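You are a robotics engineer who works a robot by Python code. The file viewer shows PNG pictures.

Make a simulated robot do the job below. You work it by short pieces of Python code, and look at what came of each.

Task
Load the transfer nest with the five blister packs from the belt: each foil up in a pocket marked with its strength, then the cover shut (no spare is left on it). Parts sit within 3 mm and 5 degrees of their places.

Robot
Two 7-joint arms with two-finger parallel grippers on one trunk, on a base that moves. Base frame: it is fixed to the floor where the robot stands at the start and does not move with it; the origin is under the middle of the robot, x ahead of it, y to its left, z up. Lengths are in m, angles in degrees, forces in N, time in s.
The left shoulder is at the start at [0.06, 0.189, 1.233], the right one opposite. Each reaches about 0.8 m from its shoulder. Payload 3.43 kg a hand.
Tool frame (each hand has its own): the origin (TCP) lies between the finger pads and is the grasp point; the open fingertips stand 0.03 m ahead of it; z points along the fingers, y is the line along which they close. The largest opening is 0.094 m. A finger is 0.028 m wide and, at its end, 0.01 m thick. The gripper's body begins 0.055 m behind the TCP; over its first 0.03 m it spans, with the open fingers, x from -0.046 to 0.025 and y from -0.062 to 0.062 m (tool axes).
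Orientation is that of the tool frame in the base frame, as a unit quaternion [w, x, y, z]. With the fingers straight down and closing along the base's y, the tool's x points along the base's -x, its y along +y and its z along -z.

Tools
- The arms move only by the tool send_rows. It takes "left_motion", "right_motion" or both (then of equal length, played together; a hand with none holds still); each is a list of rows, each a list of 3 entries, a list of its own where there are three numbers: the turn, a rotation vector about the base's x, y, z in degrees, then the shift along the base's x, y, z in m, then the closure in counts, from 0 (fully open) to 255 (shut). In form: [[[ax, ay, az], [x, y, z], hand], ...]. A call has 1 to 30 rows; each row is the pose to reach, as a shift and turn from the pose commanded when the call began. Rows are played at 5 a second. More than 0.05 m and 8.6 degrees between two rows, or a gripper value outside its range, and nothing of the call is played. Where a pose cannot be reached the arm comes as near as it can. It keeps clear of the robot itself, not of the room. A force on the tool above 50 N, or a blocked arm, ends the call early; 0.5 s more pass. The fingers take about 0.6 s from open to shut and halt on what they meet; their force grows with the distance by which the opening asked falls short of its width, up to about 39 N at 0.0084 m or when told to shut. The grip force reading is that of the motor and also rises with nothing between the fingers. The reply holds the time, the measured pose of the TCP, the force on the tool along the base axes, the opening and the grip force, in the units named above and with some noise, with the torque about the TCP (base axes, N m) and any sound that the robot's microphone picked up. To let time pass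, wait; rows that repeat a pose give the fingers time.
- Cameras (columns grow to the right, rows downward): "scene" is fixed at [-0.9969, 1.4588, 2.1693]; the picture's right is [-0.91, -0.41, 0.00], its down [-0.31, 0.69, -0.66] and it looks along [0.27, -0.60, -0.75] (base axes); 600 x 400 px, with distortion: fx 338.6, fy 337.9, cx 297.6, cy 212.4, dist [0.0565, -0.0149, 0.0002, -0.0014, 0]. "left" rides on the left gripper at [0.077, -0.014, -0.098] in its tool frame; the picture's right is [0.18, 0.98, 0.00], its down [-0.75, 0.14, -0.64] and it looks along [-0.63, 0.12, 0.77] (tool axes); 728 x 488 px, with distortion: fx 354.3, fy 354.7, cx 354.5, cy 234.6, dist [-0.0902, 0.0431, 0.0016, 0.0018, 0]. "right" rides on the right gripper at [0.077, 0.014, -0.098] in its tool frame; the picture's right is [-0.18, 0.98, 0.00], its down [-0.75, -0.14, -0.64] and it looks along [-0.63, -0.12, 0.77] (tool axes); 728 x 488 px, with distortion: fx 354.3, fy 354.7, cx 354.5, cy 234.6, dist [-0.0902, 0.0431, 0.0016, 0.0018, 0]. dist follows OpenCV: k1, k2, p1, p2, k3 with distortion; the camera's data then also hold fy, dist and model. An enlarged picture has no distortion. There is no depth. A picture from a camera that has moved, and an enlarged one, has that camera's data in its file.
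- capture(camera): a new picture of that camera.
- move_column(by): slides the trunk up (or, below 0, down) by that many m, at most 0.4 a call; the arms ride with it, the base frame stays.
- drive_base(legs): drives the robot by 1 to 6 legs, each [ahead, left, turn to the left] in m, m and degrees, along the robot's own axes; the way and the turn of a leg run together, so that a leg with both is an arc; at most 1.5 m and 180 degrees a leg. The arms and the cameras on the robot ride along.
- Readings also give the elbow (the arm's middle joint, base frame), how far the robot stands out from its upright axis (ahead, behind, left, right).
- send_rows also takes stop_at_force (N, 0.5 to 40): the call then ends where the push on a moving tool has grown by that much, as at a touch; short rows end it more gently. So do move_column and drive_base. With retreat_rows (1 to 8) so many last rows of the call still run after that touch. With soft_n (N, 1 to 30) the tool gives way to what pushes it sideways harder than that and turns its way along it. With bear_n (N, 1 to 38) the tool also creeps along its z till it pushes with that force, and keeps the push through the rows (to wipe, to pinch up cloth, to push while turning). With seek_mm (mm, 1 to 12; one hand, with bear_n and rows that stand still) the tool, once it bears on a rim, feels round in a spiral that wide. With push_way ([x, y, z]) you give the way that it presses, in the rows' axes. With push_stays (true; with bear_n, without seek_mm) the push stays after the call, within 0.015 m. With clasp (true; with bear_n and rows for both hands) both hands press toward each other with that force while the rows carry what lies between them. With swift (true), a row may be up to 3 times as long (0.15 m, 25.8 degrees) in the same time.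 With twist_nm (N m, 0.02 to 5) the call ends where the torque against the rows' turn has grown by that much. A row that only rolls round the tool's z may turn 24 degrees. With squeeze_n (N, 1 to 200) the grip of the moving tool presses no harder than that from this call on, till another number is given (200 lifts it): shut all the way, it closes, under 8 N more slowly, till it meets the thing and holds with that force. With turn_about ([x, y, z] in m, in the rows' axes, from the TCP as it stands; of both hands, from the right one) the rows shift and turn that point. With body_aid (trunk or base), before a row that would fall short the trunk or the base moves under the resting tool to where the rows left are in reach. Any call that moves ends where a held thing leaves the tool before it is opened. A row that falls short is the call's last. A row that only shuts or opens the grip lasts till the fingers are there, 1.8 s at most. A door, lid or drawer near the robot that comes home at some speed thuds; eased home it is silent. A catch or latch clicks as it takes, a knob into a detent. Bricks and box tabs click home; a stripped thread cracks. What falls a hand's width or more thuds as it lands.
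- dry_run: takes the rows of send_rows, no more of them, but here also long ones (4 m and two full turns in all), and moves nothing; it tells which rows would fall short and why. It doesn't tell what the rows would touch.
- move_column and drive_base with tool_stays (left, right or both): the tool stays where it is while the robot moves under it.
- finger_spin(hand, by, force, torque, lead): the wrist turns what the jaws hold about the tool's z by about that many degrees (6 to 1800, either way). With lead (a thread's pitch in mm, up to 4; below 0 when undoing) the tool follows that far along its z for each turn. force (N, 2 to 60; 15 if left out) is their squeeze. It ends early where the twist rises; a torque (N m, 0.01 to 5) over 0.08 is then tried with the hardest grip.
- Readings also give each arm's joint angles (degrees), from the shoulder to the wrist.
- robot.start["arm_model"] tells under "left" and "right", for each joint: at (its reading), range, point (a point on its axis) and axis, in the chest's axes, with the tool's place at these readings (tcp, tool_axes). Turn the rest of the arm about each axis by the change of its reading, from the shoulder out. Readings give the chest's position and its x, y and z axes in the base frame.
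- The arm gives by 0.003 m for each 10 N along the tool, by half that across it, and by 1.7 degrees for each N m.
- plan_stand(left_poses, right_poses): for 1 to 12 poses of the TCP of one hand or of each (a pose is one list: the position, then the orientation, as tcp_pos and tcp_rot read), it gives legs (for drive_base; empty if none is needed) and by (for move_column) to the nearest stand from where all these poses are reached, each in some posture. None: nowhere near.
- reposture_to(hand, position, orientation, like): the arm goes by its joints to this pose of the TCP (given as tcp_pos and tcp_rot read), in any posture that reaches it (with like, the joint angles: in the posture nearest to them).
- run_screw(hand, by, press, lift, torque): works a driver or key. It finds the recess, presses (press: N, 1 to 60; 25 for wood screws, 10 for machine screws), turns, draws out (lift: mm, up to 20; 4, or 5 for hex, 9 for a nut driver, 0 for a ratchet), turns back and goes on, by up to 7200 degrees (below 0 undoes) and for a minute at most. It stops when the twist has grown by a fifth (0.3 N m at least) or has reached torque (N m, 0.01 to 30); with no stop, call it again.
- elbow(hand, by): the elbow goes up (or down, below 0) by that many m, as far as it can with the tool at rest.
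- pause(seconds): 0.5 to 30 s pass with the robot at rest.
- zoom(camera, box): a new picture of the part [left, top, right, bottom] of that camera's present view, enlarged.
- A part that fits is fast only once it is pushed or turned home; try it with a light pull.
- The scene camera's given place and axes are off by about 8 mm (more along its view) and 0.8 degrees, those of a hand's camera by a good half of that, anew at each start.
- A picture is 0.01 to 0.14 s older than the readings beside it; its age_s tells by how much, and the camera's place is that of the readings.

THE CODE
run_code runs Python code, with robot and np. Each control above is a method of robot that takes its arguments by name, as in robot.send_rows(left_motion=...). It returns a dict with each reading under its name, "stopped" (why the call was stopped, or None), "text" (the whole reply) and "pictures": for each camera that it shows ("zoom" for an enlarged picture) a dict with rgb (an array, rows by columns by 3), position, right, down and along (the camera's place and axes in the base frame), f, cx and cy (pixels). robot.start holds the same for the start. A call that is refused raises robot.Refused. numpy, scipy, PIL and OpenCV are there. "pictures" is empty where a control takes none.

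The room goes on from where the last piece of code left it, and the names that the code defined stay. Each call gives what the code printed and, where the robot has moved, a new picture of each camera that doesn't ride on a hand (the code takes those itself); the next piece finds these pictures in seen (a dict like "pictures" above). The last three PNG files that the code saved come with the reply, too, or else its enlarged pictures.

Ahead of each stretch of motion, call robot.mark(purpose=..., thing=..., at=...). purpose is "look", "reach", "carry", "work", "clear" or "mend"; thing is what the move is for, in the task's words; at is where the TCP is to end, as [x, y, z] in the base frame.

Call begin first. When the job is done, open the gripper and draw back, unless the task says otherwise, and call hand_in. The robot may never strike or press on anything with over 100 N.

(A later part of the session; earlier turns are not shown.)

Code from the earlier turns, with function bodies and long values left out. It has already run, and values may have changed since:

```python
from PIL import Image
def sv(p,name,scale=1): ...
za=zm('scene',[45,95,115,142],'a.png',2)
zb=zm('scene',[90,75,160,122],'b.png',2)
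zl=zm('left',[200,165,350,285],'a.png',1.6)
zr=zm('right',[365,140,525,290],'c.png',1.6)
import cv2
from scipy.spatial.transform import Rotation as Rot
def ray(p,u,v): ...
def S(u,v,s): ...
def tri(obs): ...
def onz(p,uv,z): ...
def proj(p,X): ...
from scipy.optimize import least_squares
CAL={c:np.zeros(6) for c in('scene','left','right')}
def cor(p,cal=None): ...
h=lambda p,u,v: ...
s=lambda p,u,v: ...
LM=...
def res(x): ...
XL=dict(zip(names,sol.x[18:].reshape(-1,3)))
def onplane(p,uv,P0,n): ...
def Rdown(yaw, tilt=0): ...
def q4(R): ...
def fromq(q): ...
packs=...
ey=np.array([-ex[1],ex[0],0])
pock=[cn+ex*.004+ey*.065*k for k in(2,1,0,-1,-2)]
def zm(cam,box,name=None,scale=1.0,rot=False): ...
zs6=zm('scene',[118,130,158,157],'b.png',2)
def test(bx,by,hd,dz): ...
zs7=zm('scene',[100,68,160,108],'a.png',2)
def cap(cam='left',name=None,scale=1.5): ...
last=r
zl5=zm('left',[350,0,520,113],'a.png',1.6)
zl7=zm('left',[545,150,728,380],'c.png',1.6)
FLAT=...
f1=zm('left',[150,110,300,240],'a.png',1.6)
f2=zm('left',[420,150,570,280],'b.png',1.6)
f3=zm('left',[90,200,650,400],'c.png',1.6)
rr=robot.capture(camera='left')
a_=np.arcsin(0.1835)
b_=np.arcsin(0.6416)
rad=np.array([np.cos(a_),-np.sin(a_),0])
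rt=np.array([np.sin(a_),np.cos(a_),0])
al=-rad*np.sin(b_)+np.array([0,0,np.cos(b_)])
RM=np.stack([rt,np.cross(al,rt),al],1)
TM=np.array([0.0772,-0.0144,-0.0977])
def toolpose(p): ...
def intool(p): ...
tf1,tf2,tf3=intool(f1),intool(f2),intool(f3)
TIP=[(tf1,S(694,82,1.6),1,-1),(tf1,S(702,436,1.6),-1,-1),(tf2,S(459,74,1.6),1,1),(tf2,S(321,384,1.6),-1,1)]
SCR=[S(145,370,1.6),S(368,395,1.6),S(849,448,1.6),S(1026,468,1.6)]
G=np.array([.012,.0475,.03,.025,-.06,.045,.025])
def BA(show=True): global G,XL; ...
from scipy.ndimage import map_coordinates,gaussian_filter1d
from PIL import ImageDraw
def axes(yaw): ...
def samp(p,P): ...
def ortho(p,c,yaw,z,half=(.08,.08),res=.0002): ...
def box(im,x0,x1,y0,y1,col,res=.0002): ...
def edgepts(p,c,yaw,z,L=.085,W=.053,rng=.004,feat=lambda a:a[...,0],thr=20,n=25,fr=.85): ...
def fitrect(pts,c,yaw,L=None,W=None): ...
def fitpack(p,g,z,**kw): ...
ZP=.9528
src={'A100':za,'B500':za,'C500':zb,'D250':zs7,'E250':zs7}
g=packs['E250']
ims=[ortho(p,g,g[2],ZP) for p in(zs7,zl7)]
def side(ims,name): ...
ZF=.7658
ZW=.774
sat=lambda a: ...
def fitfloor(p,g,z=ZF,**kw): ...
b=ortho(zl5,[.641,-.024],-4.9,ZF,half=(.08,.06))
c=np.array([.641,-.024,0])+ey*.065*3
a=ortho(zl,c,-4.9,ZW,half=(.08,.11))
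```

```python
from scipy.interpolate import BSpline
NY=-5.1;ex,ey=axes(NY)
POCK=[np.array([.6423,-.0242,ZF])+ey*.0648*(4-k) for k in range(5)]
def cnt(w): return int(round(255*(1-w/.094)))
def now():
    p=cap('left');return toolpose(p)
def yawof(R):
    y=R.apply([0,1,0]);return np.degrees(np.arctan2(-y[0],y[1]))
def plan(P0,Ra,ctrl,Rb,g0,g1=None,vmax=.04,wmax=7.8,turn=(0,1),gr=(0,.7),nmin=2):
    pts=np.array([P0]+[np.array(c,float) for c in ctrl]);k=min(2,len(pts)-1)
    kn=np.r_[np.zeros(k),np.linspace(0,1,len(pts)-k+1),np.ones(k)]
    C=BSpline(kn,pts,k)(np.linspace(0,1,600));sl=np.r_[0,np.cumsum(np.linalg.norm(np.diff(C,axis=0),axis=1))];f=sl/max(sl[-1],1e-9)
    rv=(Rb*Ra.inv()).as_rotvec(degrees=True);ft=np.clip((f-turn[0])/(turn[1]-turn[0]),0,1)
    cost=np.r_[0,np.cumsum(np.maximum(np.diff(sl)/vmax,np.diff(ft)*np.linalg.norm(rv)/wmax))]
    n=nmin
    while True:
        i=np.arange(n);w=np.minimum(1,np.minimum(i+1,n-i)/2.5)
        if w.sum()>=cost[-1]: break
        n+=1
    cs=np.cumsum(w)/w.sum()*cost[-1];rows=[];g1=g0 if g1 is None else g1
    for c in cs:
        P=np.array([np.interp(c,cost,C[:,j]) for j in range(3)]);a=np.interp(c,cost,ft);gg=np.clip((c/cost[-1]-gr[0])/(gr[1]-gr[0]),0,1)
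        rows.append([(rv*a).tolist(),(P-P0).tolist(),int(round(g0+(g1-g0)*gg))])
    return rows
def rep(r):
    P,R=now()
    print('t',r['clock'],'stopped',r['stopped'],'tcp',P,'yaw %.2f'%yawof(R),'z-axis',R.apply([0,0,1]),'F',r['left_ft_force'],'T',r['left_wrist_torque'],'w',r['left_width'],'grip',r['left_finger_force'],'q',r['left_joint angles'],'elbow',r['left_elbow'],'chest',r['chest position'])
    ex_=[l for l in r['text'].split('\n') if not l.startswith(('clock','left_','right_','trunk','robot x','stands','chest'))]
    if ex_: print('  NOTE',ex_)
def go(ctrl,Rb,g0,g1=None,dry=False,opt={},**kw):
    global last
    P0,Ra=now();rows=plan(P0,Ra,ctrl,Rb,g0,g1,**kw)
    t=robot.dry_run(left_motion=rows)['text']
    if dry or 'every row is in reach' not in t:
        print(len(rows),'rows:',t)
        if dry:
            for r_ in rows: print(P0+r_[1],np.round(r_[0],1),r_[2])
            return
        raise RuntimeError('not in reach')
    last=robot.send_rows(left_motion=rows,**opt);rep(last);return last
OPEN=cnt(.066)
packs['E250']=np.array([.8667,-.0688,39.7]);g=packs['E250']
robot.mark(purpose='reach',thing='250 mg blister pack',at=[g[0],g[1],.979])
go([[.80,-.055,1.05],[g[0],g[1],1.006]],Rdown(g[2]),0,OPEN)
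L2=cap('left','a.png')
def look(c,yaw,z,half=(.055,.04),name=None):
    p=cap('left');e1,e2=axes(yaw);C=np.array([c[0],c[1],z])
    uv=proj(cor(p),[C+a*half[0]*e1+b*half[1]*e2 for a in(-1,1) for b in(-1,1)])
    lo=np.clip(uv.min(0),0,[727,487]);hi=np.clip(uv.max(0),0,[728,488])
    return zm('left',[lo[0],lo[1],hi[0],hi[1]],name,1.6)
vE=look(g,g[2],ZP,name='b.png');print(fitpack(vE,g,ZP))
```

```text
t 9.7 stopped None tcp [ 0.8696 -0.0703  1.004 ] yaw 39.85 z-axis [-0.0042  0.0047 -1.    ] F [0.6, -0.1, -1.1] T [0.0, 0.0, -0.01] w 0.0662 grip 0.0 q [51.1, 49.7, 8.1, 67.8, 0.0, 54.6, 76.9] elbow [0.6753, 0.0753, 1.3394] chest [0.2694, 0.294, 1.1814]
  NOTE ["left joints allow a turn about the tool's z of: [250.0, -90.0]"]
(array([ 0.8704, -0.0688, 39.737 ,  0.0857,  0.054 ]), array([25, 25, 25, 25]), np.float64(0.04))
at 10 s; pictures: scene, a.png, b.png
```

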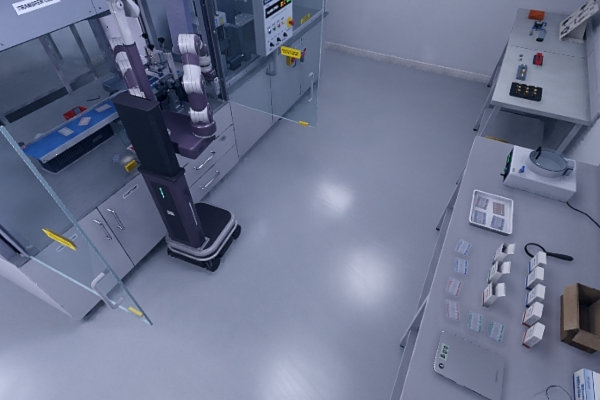

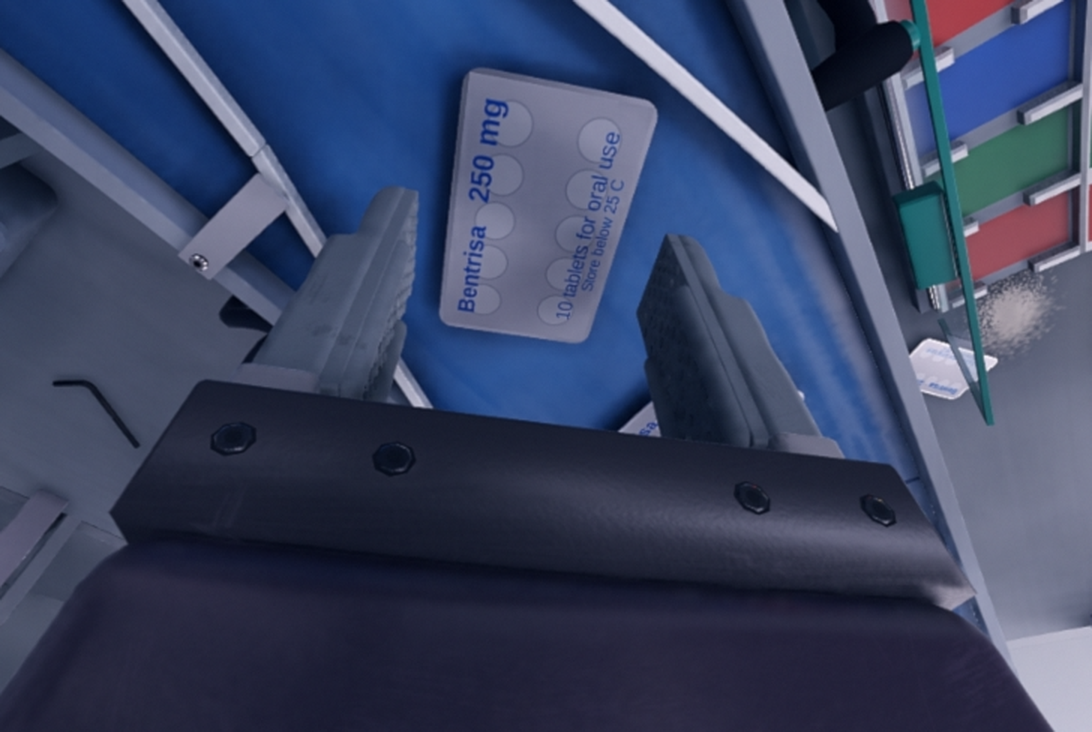

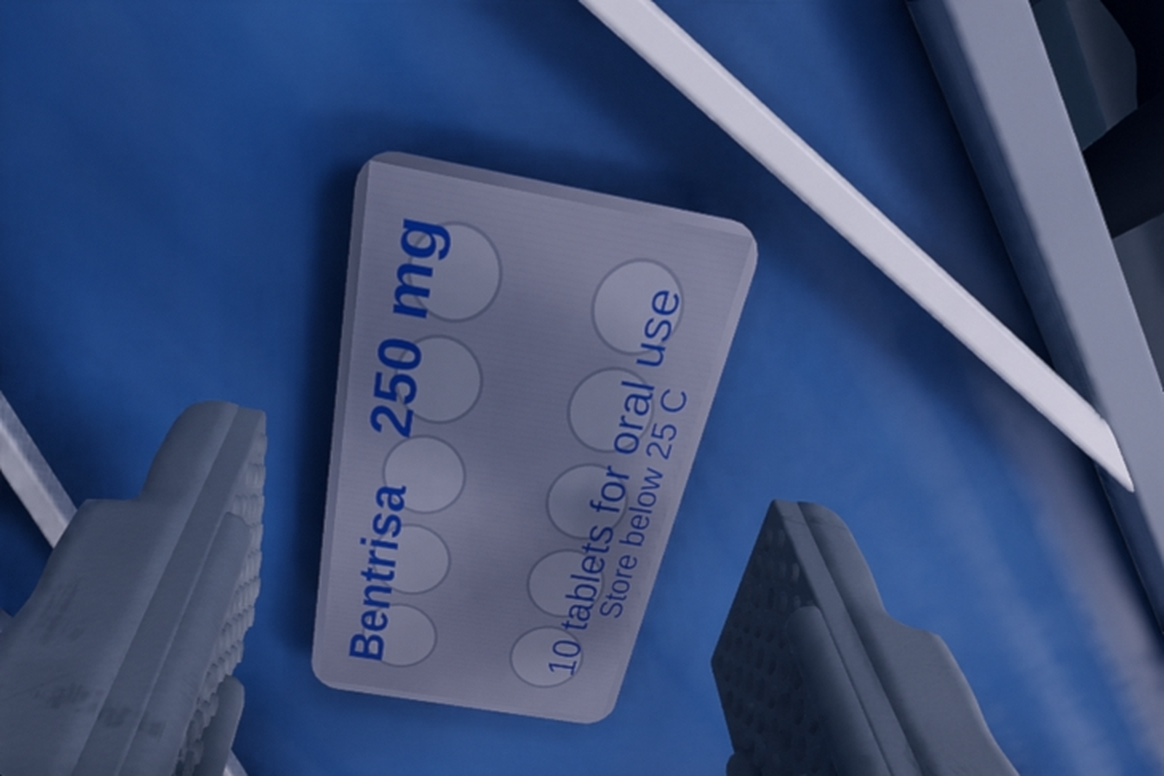

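```python
print(last['left_tcp_pos'],last['left_tcp_rot'],last['robot x, y, heading'])
for i in range(4):
    p=cap();print(toolpose(p)[0],p['along'],p['age_s'],fitpack(p,g,ZP)[0])
print(toolpose(vE)[0])
v1=zm('left',[570,0,728,290],'a.png',1.6)
v2=zm('left',[60,80,260,213],'b.png',1.6)
v3=zm('left',[575,100,728,220],'c.png',1.6)
print(proj(cor(v2),XL['br_far'])*1.6,proj(cor(v3),XL['fP'])*1.6)
```

```text
[0.8695, -0.0685, 1.0041] [-0.002, -0.34, 0.94, 0.002] [0.269, 0.2975, -88.3]
[ 0.8696 -0.0703  1.004 ] [ 0.4056  0.4981 -0.7664] 0.036 [ 0.8705 -0.0689 39.6744  0.0858  0.054 ]
[ 0.8696 -0.0703  1.004 ] [ 0.4056  0.4981 -0.7664] 0.036 [ 0.8705 -0.0689 39.6831  0.0858  0.054 ]
[ 0.8696 -0.0703  1.004 ] [ 0.4056  0.4981 -0.7664] 0.036 [ 0.8705 -0.0689 39.6838  0.0858  0.054 ]
[ 0.8696 -0.0703  1.004 ] [ 0.4056  0.4981 -0.7664] 0.036 [ 0.8705 -0.0689 39.6788  0.0858  0.054 ]
[ 0.8696 -0.0703  1.004 ]
[[462.1603 527.6406]] [[461.3355 695.0628]]
at 10 s; pictures: a.png, b.png, c.png
```

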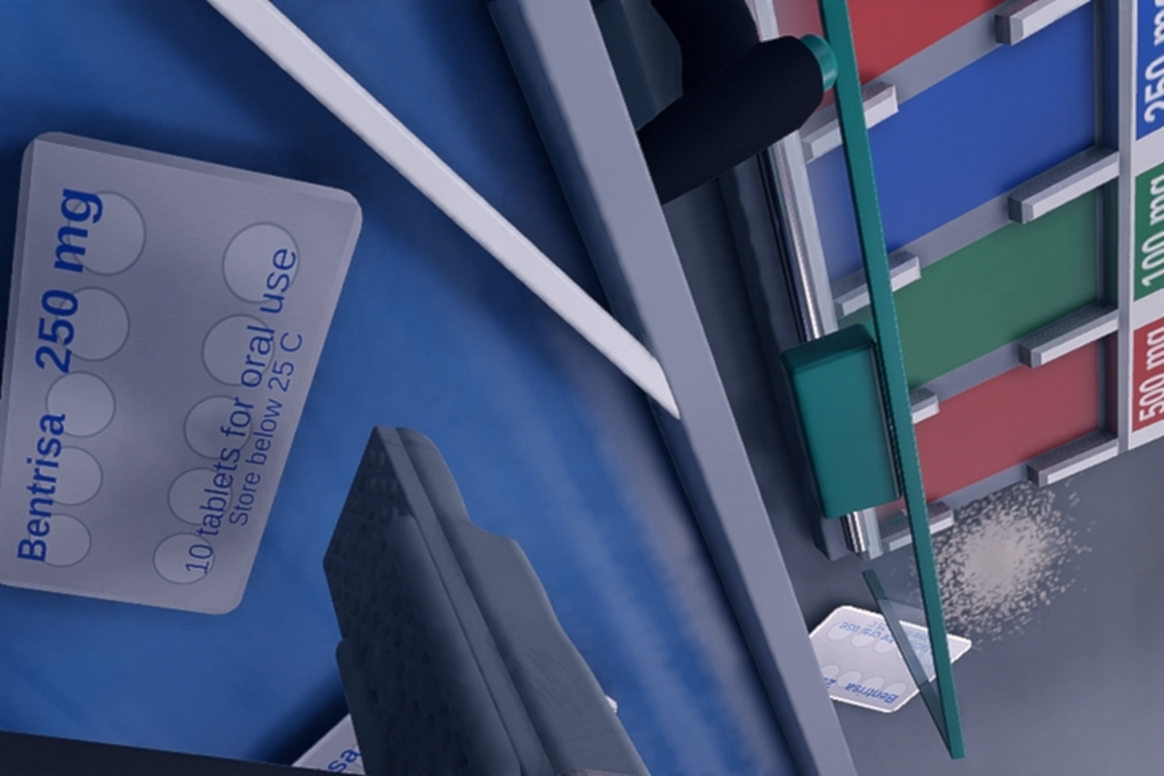

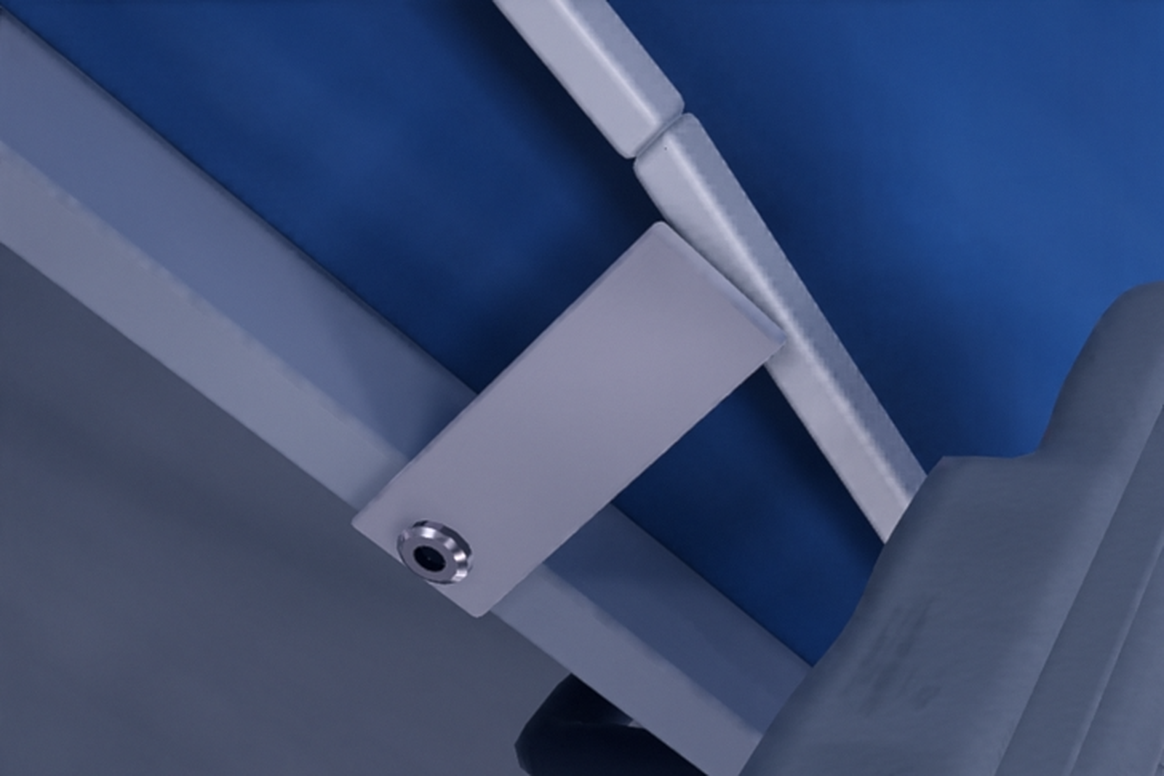

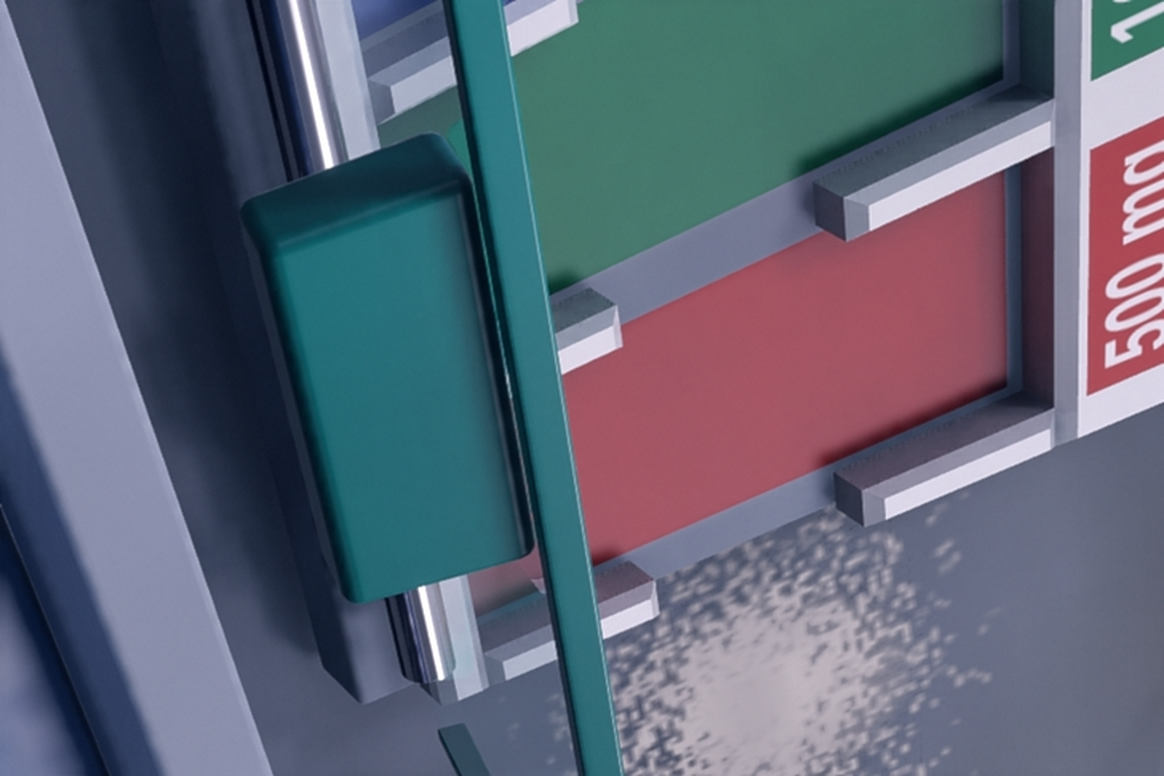

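```python
x=fitpack(vE,g,ZP)[0]
robot.mark(purpose='reach',thing='250 mg blister pack',at=[x[0],x[1],ZP+.025])
go([[x[0],x[1],ZP+.025]],Rdown(x[2]),OPEN,vmax=.008,opt=dict(stop_at_force=5))
vE2=look(x,x[2],ZP,name='a.png');x2=fitpack(vE2,x,ZP);print(x2)
def rel(p,x,z):
    P,R=toolpose(p);d=np.array([x[0],x[1],z])-P
    return R.inv().apply(d),x[2]-yawof(R)
print(rel(vE2,x2[0],ZP))
```

```text
t 11.9 stopped None tcp [ 0.8679 -0.0664  0.9807] yaw 39.76 z-axis [-0.0013 -0.0013 -1.    ] F [-0.8, -0.2, 1.3] T [0.0, 0.01, 0.02] w 0.0662 grip 0.1 q [51.4, 50.9, 9.7, 68.4, 0.3, 50.8, 76.3] elbow [0.6799, 0.0776, 1.3299] chest [0.2692, 0.2941, 1.1814]
  NOTE ["left joints allow a turn about the tool's z of: [250.0, -90.0]"]
(array([ 0.8694, -0.0677, 39.7121,  0.086 ,  0.0542]), array([25, 25, 25, 25]), np.float64(0.01))
(array([-0.0003, -0.002 ,  0.0279]), np.float64(-0.052365203834909835))
at 12 s; pictures: scene, a.png
```

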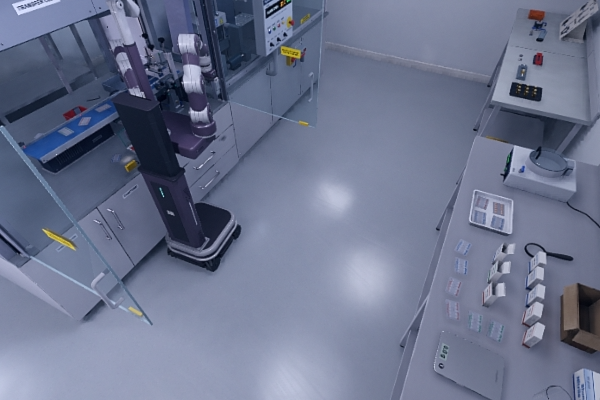

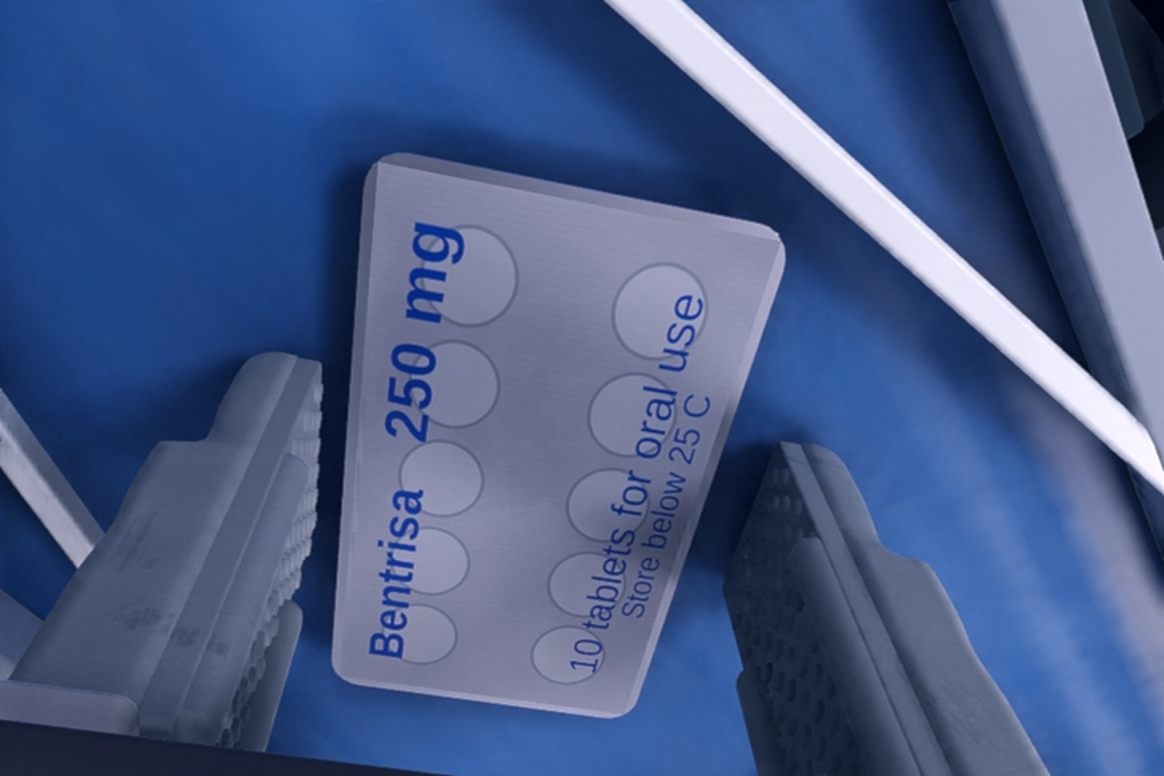

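```python
P,R=now()
CP=np.array([.8683,-.0664,.9802]);CR=Rot.from_rotvec([-.0035,-.003,0])*Rdown(39.65)
print(CR.apply([0,0,1]))
def send(rows,**opt):
    global last,CP,CR
    last=robot.send_rows(left_motion=rows,**opt);rep(last)
    if last['stopped']:
        CP,CR=now()
    else:
        CP=CP+np.array(rows[-1][1]);CR=Rot.from_rotvec(rows[-1][0],degrees=True)*CR
    print('  cmd',CP,'yaw %.2f'%yawof(CR),'reading',last['left_tcp_pos'])
    return last
def go(ctrl,Rb,g0,g1=None,dry=False,opt={},tail=[],**kw):
    rows=plan(CP,CR,ctrl,Rb,g0,g1,**kw)
    rows+=[[rows[-1][0],rows[-1][1],c] for c in tail]
    t=robot.dry_run(left_motion=rows)['text']
    if dry or 'every row is in reach' not in t:
        print(len(rows),'rows:',t)
        if dry:
            for r_ in rows: print(CP+r_[1],np.round(r_[0],1),r_[2])
            return
        raise RuntimeError('not in reach')
    return send(rows,**opt)
x=x2[0];d=np.array([x[0],x[1],ZP+.0252])-P
robot.mark(purpose='reach',thing='250 mg blister pack',at=list(CP+d))
send([[[0,0,0],d.tolist(),OPEN],[[0,0,0],d.tolist(),255]],squeeze_n=10)
vE3=look(x,x[2],ZP,name='a.png');x3=fitpack(vE3,x,ZP);print(x3,rel(vE3,x3[0],ZP))
```

```text
[ 0.003  -0.0035 -1.    ]
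t 13.2 stopped None tcp [ 0.8704 -0.0682  0.9769] yaw 39.63 z-axis [ 0.0023 -0.0005 -1.    ] F [0.0, -0.3, 0.3] T [-0.03, 0.01, 0.01] w 0.0535 grip 9.3 q [51.3, 51.6, 9.6, 67.7, 0.0, 50.9, 76.5] elbow [0.6831, 0.0736, 1.3259] chest [0.269, 0.2943, 1.1814]
  NOTE ["left joints allow a turn about the tool's z of: [250.0, -90.0]"]
  cmd [ 0.8698 -0.0678  0.9775] yaw 39.65 reading [0.8716, -0.0669, 0.9776]
(array([ 0.8699, -0.0688, 39.6671,  0.0852,  0.0535]), array([25, 25, 18, 16]), np.float64(0.03)) (array([ 0.0008, -0.0001,  0.0241]), np.float64(0.034067259179295206))
at 13 s; pictures: scene, a.png
```

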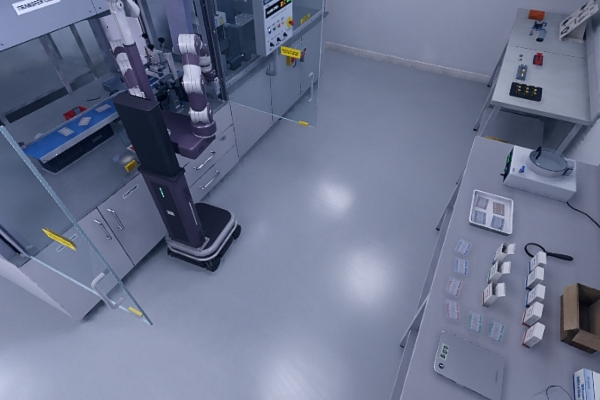

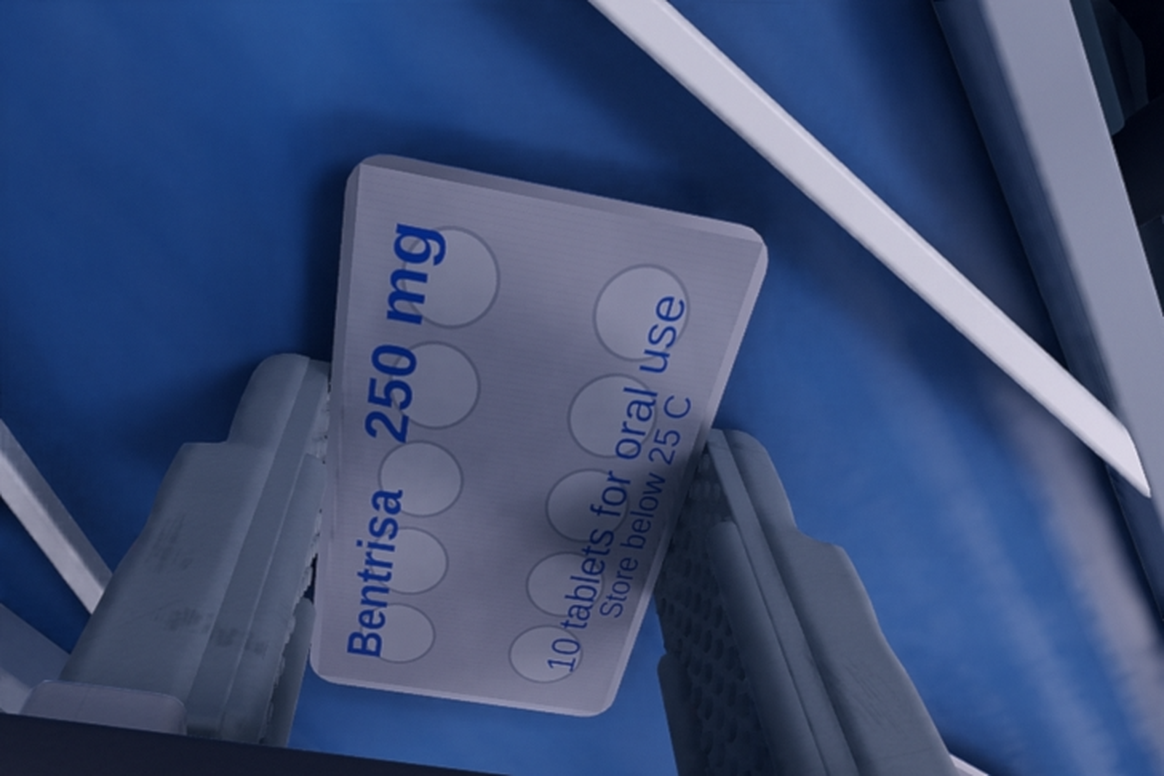

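```python
PL,PW=.0855,.0537
def fit6(p,obs,x0,prior=None):
    # obs: (pixel ray point in p's frame, A, B model line); fits model->frame pose
    o=cor(p)['position'];D=np.array([a for a,_,_ in obs])-o;dist=np.linalg.norm(D,axis=1);D/=dist[:,None]
    A=np.array([a for _,a,_ in obs]);B=np.array([a for _,_,a in obs]);T0,Rr=x0
    def res(x):
        R=Rot.from_rotvec(x[3:])*Rr;n=np.cross(R.apply(A)+T0+x[:3]-o,R.apply(B)+T0+x[:3]-o);n/=np.linalg.norm(n,axis=1)[:,None]
        r=(n*D).sum(1)*dist*1e3
        return r if prior is None else np.r_[r,np.repeat(x[3:5]/prior*.1,20)]
    so=least_squares(res,np.zeros(6),loss='soft_l1',f_scale=.3,x_scale=1e-3)
    so=least_squares(res,so.x,loss='cauchy',f_scale=.12,x_scale=1e-3)
    return T0+so.x[:3],Rot.from_rotvec(so.x[3:])*Rr,int((abs(so.fun[:len(obs)])<.3).sum()),len(obs)
def rect_edges(cx,cy,z,L,W,skip=()):
    o=[]
    for k,(n,t,dn,dt) in enumerate((([1,0,0],[0,1,0],L/2,W/2),([-1,0,0],[0,1,0],L/2,W/2),([0,1,0],[1,0,0],W/2,L/2),([0,-1,0],[1,0,0],W/2,L/2))):
        if k in skip: continue
        c=np.array([cx,cy,z])+np.array(n)*dn;o.append((c-np.array(t)*dt*.85,c+np.array(t)*dt*.85,np.array(n,float)))
    return o
def track(p,edges,T,R,feat,thr,rngs=(.004,.002,.001),prior=None,n=16,hide=None):
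    for rng in rngs:
        t=np.arange(-rng,rng,.00005);obs=[]
        for A,B,N in edges:
            M=A+np.linspace(0,1,n)[:,None]*(B-A);P=R.apply(M)[:,None,:]+T+t[None,:,None]*R.apply(N)
            F=feat(samp(p,P))
            for f,Pp in zip(F,P):
                if np.isnan(f).any() or (hide is not None and hide(Pp[len(t)//2])): continue
                gq=gaussian_filter1d(f,3,order=1);i=np.argmin(gq)
                if 4<i<len(t)-5 and -gq[i]*20>thr: obs.append((Pp[i],A,B))
        T,R,k,m=fit6(p,obs,(T,R),prior)
    return T,R,k,m
def inhand(name=None):
    P,R=now();v=look(P,yawof(R),P[2]-.025,name=name)
    T,Rp,k,m=track(intool(v),rect_edges(0,0,0,PL,PW),np.array([0,0,.025]),Rot.identity(),lambda a:a[...,0],20)
    print('in hand',T,Rp.as_rotvec(degrees=True),k,m);return T,Rp
HT,HR=inhand()
k=4
robot.mark(purpose='carry',thing='250 mg blister pack',at=[POCK[k][0],POCK[k][1],.798])
go([[CP[0]-.002,CP[1],1.018],[POCK[k][0]+.003,POCK[k][1],1.025],[POCK[k][0],POCK[k][1],.819]],Rdown(NY),255,turn=(.08,.75))
L3=cap('left','a.png');vN=look(POCK[k]+ey*.02-ex*.01,NY,ZW,half=(.07,.075),name='b.png')
```

```text
in hand [0.0004 0.     0.0247] [-0.206   0.0911 -0.0603] 58 60
t 16.0 stopped None tcp [ 0.6394 -0.0246  0.8177] yaw -4.91 z-axis [ 0.0014  0.0005 -1.    ] F [-0.3, 1.2, 1.2] T [0.0, 0.03, 0.0] w 0.0535 grip 9.3 q [32.6, 42.9, 37.1, 96.5, -1.1, 3.4, 51.7] elbow [0.6108, 0.0175, 1.2918] chest [0.2697, 0.2945, 1.1819]
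  NOTE ["left joints allow a turn about the tool's z of: [360.0, -280.0]"]
  cmd [ 0.6423 -0.0242  0.819 ] yaw -5.10 reading [0.6409, -0.0233, 0.8184]
at 16 s; pictures: scene, a.png, b.png
```

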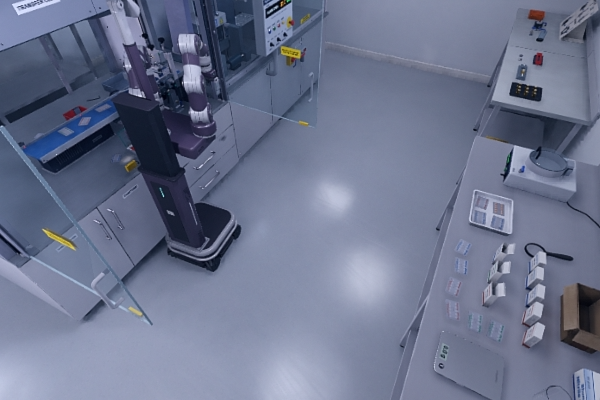

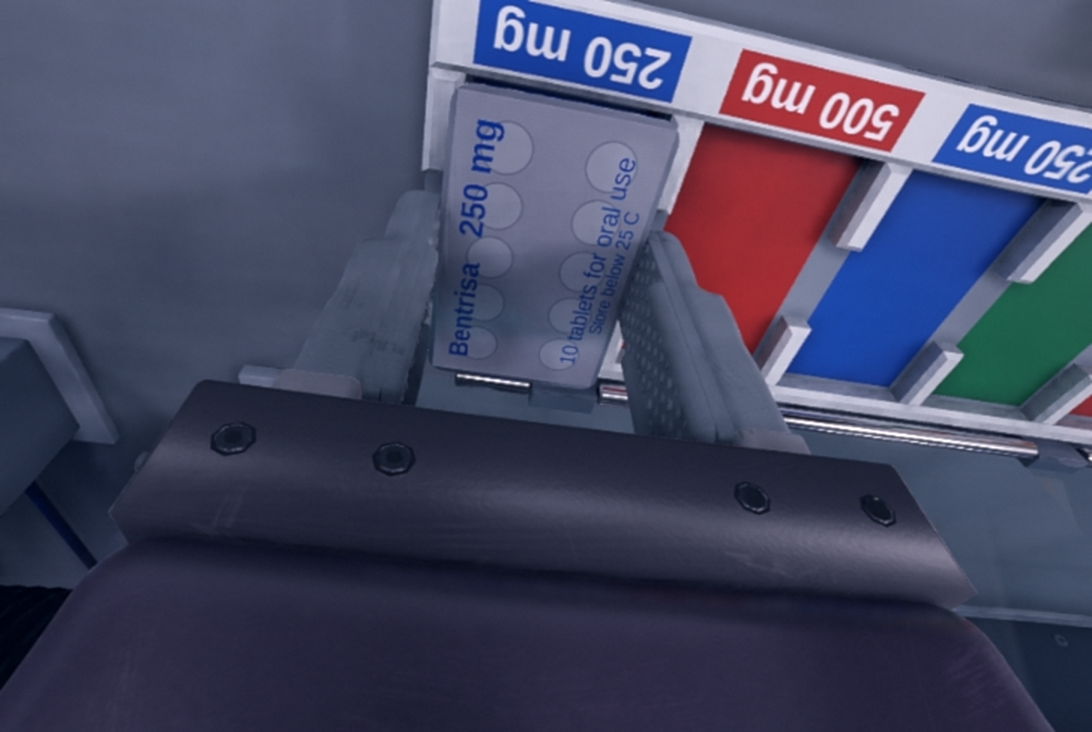

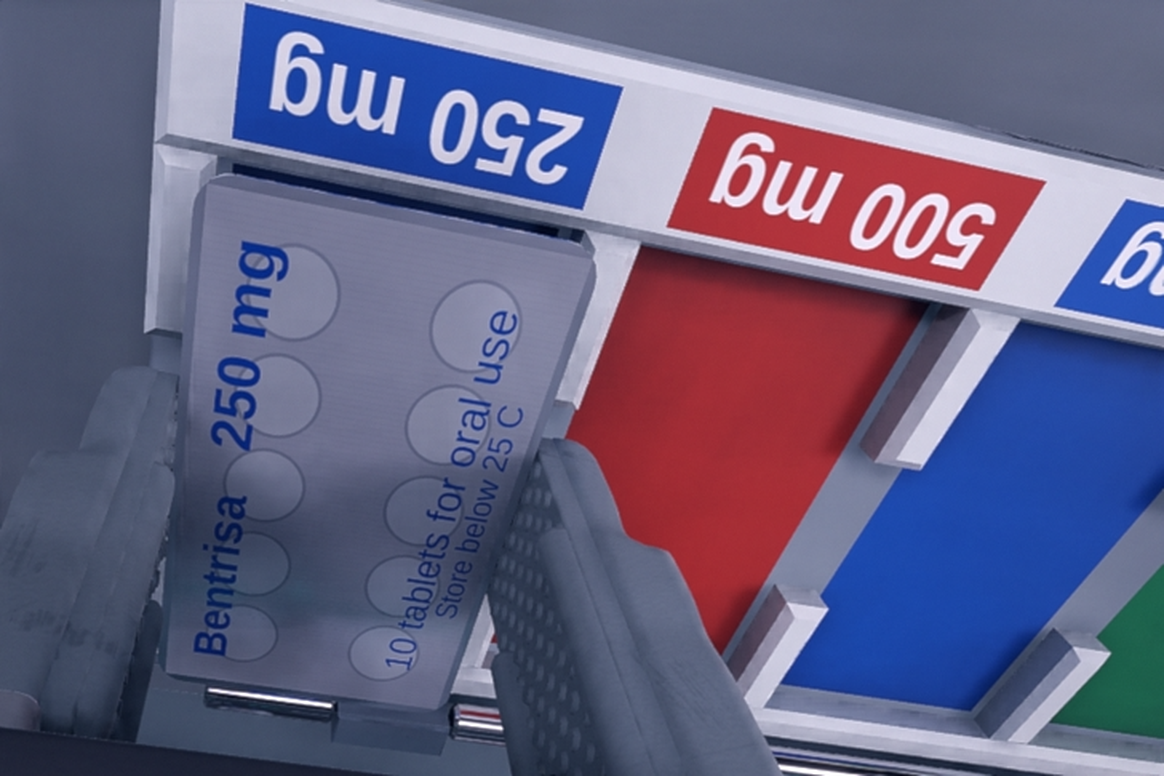

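```python
LX,LH,PITCH=-.0545,.0083,.0648
FILLED=set()
def nest_edges(k,floors=True):
    E=[]
    for j in range(5):
        cy=(k-j)*PITCH
        E+=rect_edges(LX,cy,LH,.0154,.0516)
        if floors and j not in FILLED and j!=k:
            E+=rect_edges(0,cy,0,.0834,.0516,skip=(1,2,3))
            for sg in(1,-1): E.append((np.array([-.008,cy+sg*.0258,0]),np.array([.012,cy+sg*.0258,0]),np.array([0,sg,0.])))
    return E
def nestfit(k,p,floors=True):
    P,R=toolpose(p);c=cor(p)
    hull=cv2.convexHull(proj(c,P+R.apply([[a*.044,b*.028,.025] for a in(-1,1) for b in(-1,1)])).astype(np.float32))
    hull2=cv2.convexHull(proj(c,P+R.apply([[a*.016,b*y,z] for a in(-1,1) for b in(-1,1) for y,z in((.041,.032),(.047,-.05))])).astype(np.float32))
    def hide(X):
        uv=tuple(map(float,proj(c,X)[0]));return cv2.pointPolygonTest(hull,uv,False)>0 or cv2.pointPolygonTest(hull2,uv,False)>0
    return track(p,nest_edges(k,floors),POCK[k].copy(),Rot.from_euler('z',NY,degrees=True),sat,40,prior=.003,hide=hide,n=12,rngs=(.004,.002,.001,.0008))
def overlay(p,k,T,R,name):
    im=Image.fromarray(p['rgb']).resize((p['rgb'].shape[1]*2,p['rgb'].shape[0]*2),Image.LANCZOS);d=ImageDraw.Draw(im)
    for A,B,N in nest_edges(k):
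        uv=(proj(cor(p),R.apply([A,B])+T)+.5)*2-.5;d.line([tuple(uv[0]),tuple(uv[1])],fill='yellow')
    im.save(name)
vW=zm('left',[270,0,728,300])
for p in (vN,vW):
  for fl in (True,False):
    T,Rn,a,b=nestfit(4,p,fl);print(T,Rn.as_rotvec(degrees=True),a,b)
T,Rn,a,b=nestfit(4,vW);overlay(vW,4,T,Rn,'a.png')
HT,HR=inhand()
P,R=now();print('pack',P+R.apply(HT))
```

```text
[ 0.6429 -0.0233  0.7645] [-0.1744  0.4424 -5.1455] 174 175
[ 0.6432 -0.0231  0.7648] [-0.0755 -0.0168 -4.9947] 113 113
[ 0.6428 -0.0233  0.7646] [-0.2056  0.4234 -5.1203] 198 202
[ 0.6431 -0.0231  0.7648] [-0.0769 -0.0254 -4.9869] 128 128
in hand [-0.0007  0.0008  0.028 ] [ 7.0153 -3.1689  1.2743] 40 45
pack [ 0.6402 -0.0239  0.7897]
at 16 s; pictures: a.png
```

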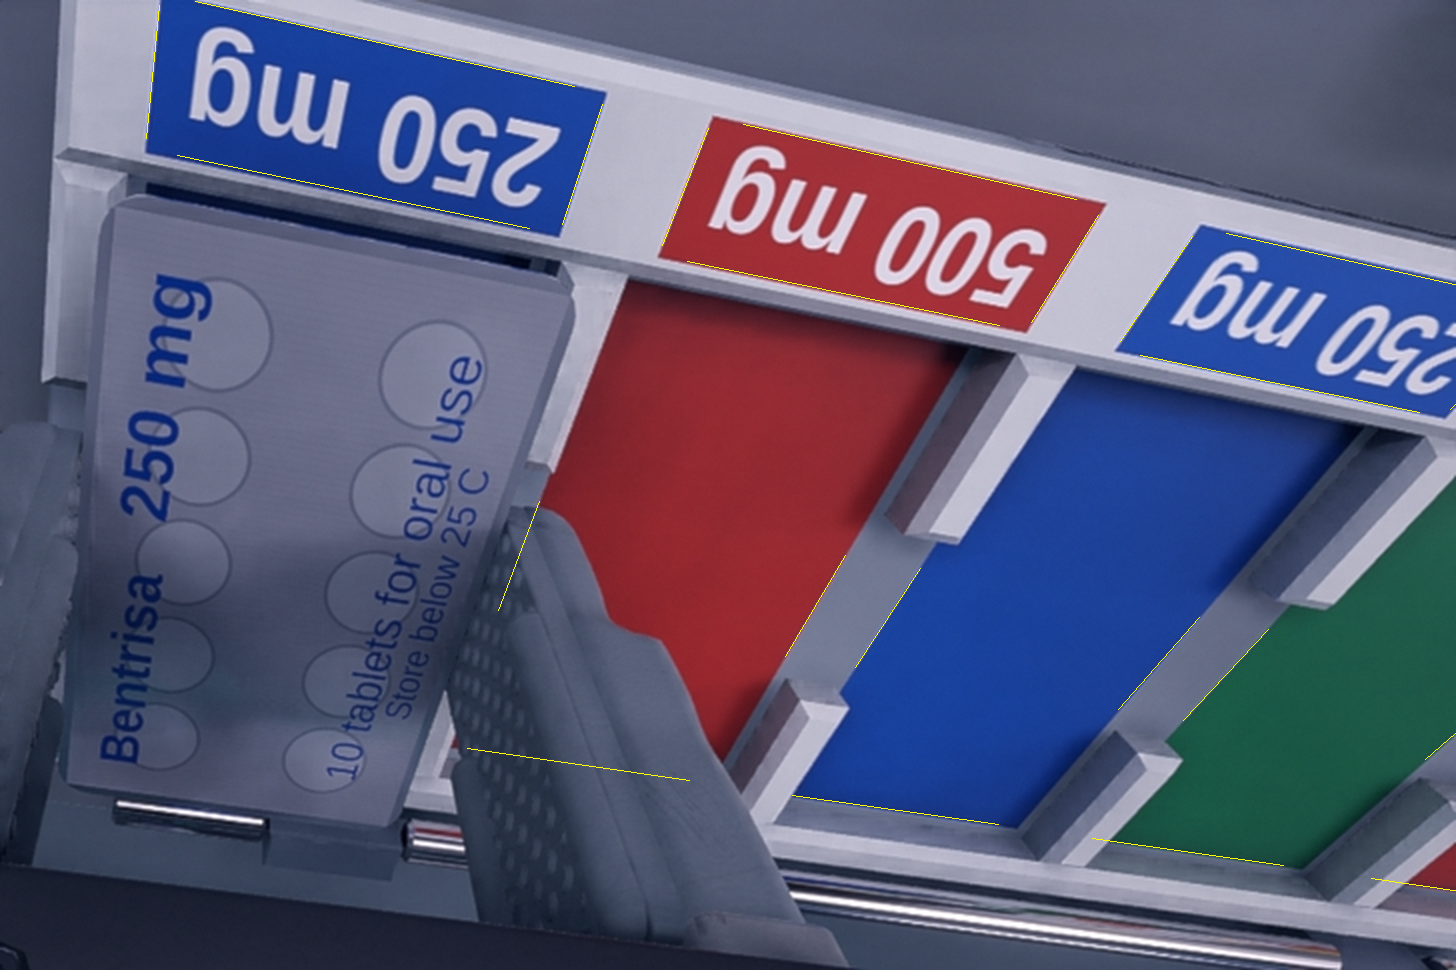

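```python
def slip(v0,v1):
    a,b=[np.asarray(ortho(intool(v),[0,0],0,.0247,half=(.038,.023),res=.0001)).astype(np.float32) for v in(v0,v1)]
    a,b=[i[...,0]+i[...,1] for i in(a,b)];a,b=[i/cv2.GaussianBlur(i,(0,0),12) for i in(a,b)]
    cc,W=cv2.findTransformECC(a,b,np.eye(2,3,dtype=np.float32),cv2.MOTION_AFFINE,(3,100,1e-6),None,7)
    H,Wd=a.shape;c=np.array([[0,0,1],[Wd,0,1],[0,H,1],[Wd,H,1]],float)
    print('slip mm at corners',np.round((c@W.T-c[:,:2])*.1,2).tolist(),'cc %.2f'%cc)
def held(name=None):
    P,R=now();return look(P,yawof(R),P[2]-.025,name=name)
HT=np.array([.0004,0,.0247]);slip(vE3,held())
k=4
robot.mark(purpose='carry',thing='250 mg blister pack',at=[.6434,-.0232,.796])
go([[.6434,-.0232,.8052]],Rdown(NY),255,vmax=.008)
def check(k,name='a.png'):
    v=zm('left',[270,0,728,300] if k==4 else [20,0,500,310] if k==0 else [90,0,690,330],name,1.6)
    P,R=toolpose(v);T,Rn,a,b=nestfit(k,v,False);T2=nestfit(k,v,True)[0]
    d=T-(P+R.apply(HT));dy=Rn.as_rotvec(degrees=True)[2]-yawof(R)
    print('pocket',T,T2,a,b,'pocket-pack mm',np.round([d@ex*1e3,d@ey*1e3,d[2]*1e3],2),'dyaw %.2f'%dy,'meas-cmd',np.round((P-CP)*1e3,1))
    return d,dy
d,dy=check(4)
```

```text
slip mm at corners [[-0.04, -0.01], [-0.08, -0.04], [0.04, -0.08], [0.01, -0.11]] cc 0.99
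t 17.2 stopped None tcp [ 0.6418 -0.0226  0.8043] yaw -4.91 z-axis [ 0.0016  0.0007 -1.    ] F [0.4, 0.1, 0.1] T [0.05, 0.02, 0.01] w 0.0535 grip 8.5 q [33.1, 45.1, 37.5, 94.9, -1.4, 2.3, 51.5] elbow [0.6164, 0.0158, 1.2799] chest [0.2696, 0.2946, 1.1819]
  NOTE ["left joints allow a turn about the tool's z of: [360.0, -280.0]"]
  cmd [ 0.6434 -0.0232  0.8052] yaw -5.10 reading [0.6434, -0.022, 0.8053]
pocket [ 0.6433 -0.0232  0.7639] [ 0.643  -0.0234  0.7636] 102 120 pocket-pack mm [  1.94  -0.52 -15.71] dyaw -0.12 meas-cmd [-1.6  0.6 -0.9]
at 17 s; pictures: scene, a.png
```

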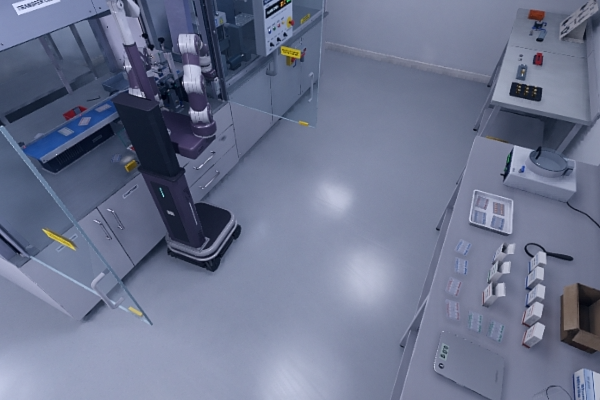

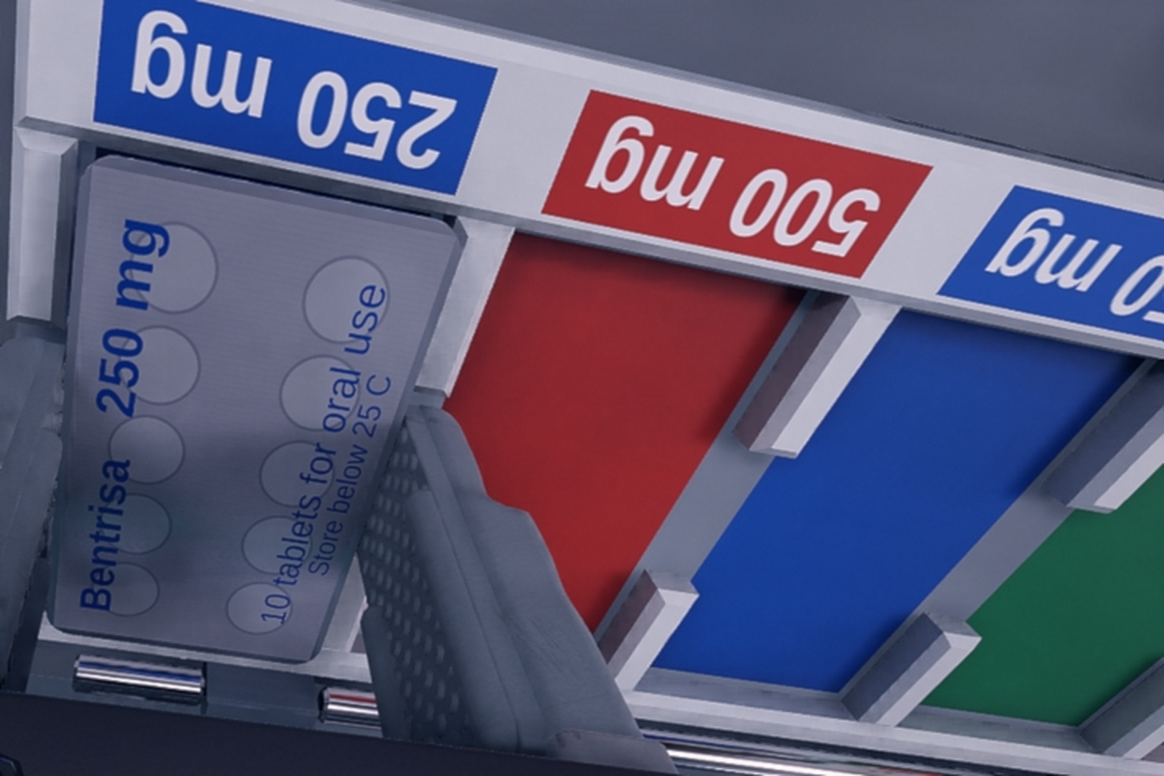

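```python
def lower(dxy,dz,dyaw=0,n=4):
    rows=[]
    for i in range(n):
        f=min(1,(i+1)/1.3);fz=((i+1)/n)**1.4
        rows.append([[0,0,dyaw*f],(ex*dxy[0]*f+ey*dxy[1]*f+np.array([0,0,dz*fz])).tolist(),255])
    return send(rows,stop_at_force=3.5)
lower([.0015,-.0005],-.0085,-.1)
d,dy=check(4);slip(vE3,held('b.png'))
```

```text
t 18.5 stopped None tcp [ 0.6435 -0.0232  0.7983] yaw -4.90 z-axis [ 0.0025 -0.0011 -1.    ] F [-0.1, 0.7, 0.7] T [0.05, -0.02, 0.0] w 0.0535 grip 9.2 q [33.2, 46.6, 37.6, 93.5, -1.7, 2.0, 51.6] elbow [0.6165, 0.0134, 1.2761] chest [0.2697, 0.2946, 1.1819]
  NOTE ["left joints allow a turn about the tool's z of: [360.0, -280.0]"]
  cmd [ 0.6448 -0.0238  0.7967] yaw -5.20 reading [0.644, -0.0219, 0.7977]
pocket [ 0.6437 -0.0234  0.7654] [ 0.6435 -0.0235  0.7651] 105 112 pocket-pack mm [ 0.57 -0.1  -8.2 ] dyaw -0.10 meas-cmd [-1.4  0.6  1.6]
slip mm at corners [[-0.03, -0.01], [-0.07, -0.04], [0.05, -0.09], [0.02, -0.12]] cc 0.99
at 18 s; pictures: scene, a.png, b.png
```

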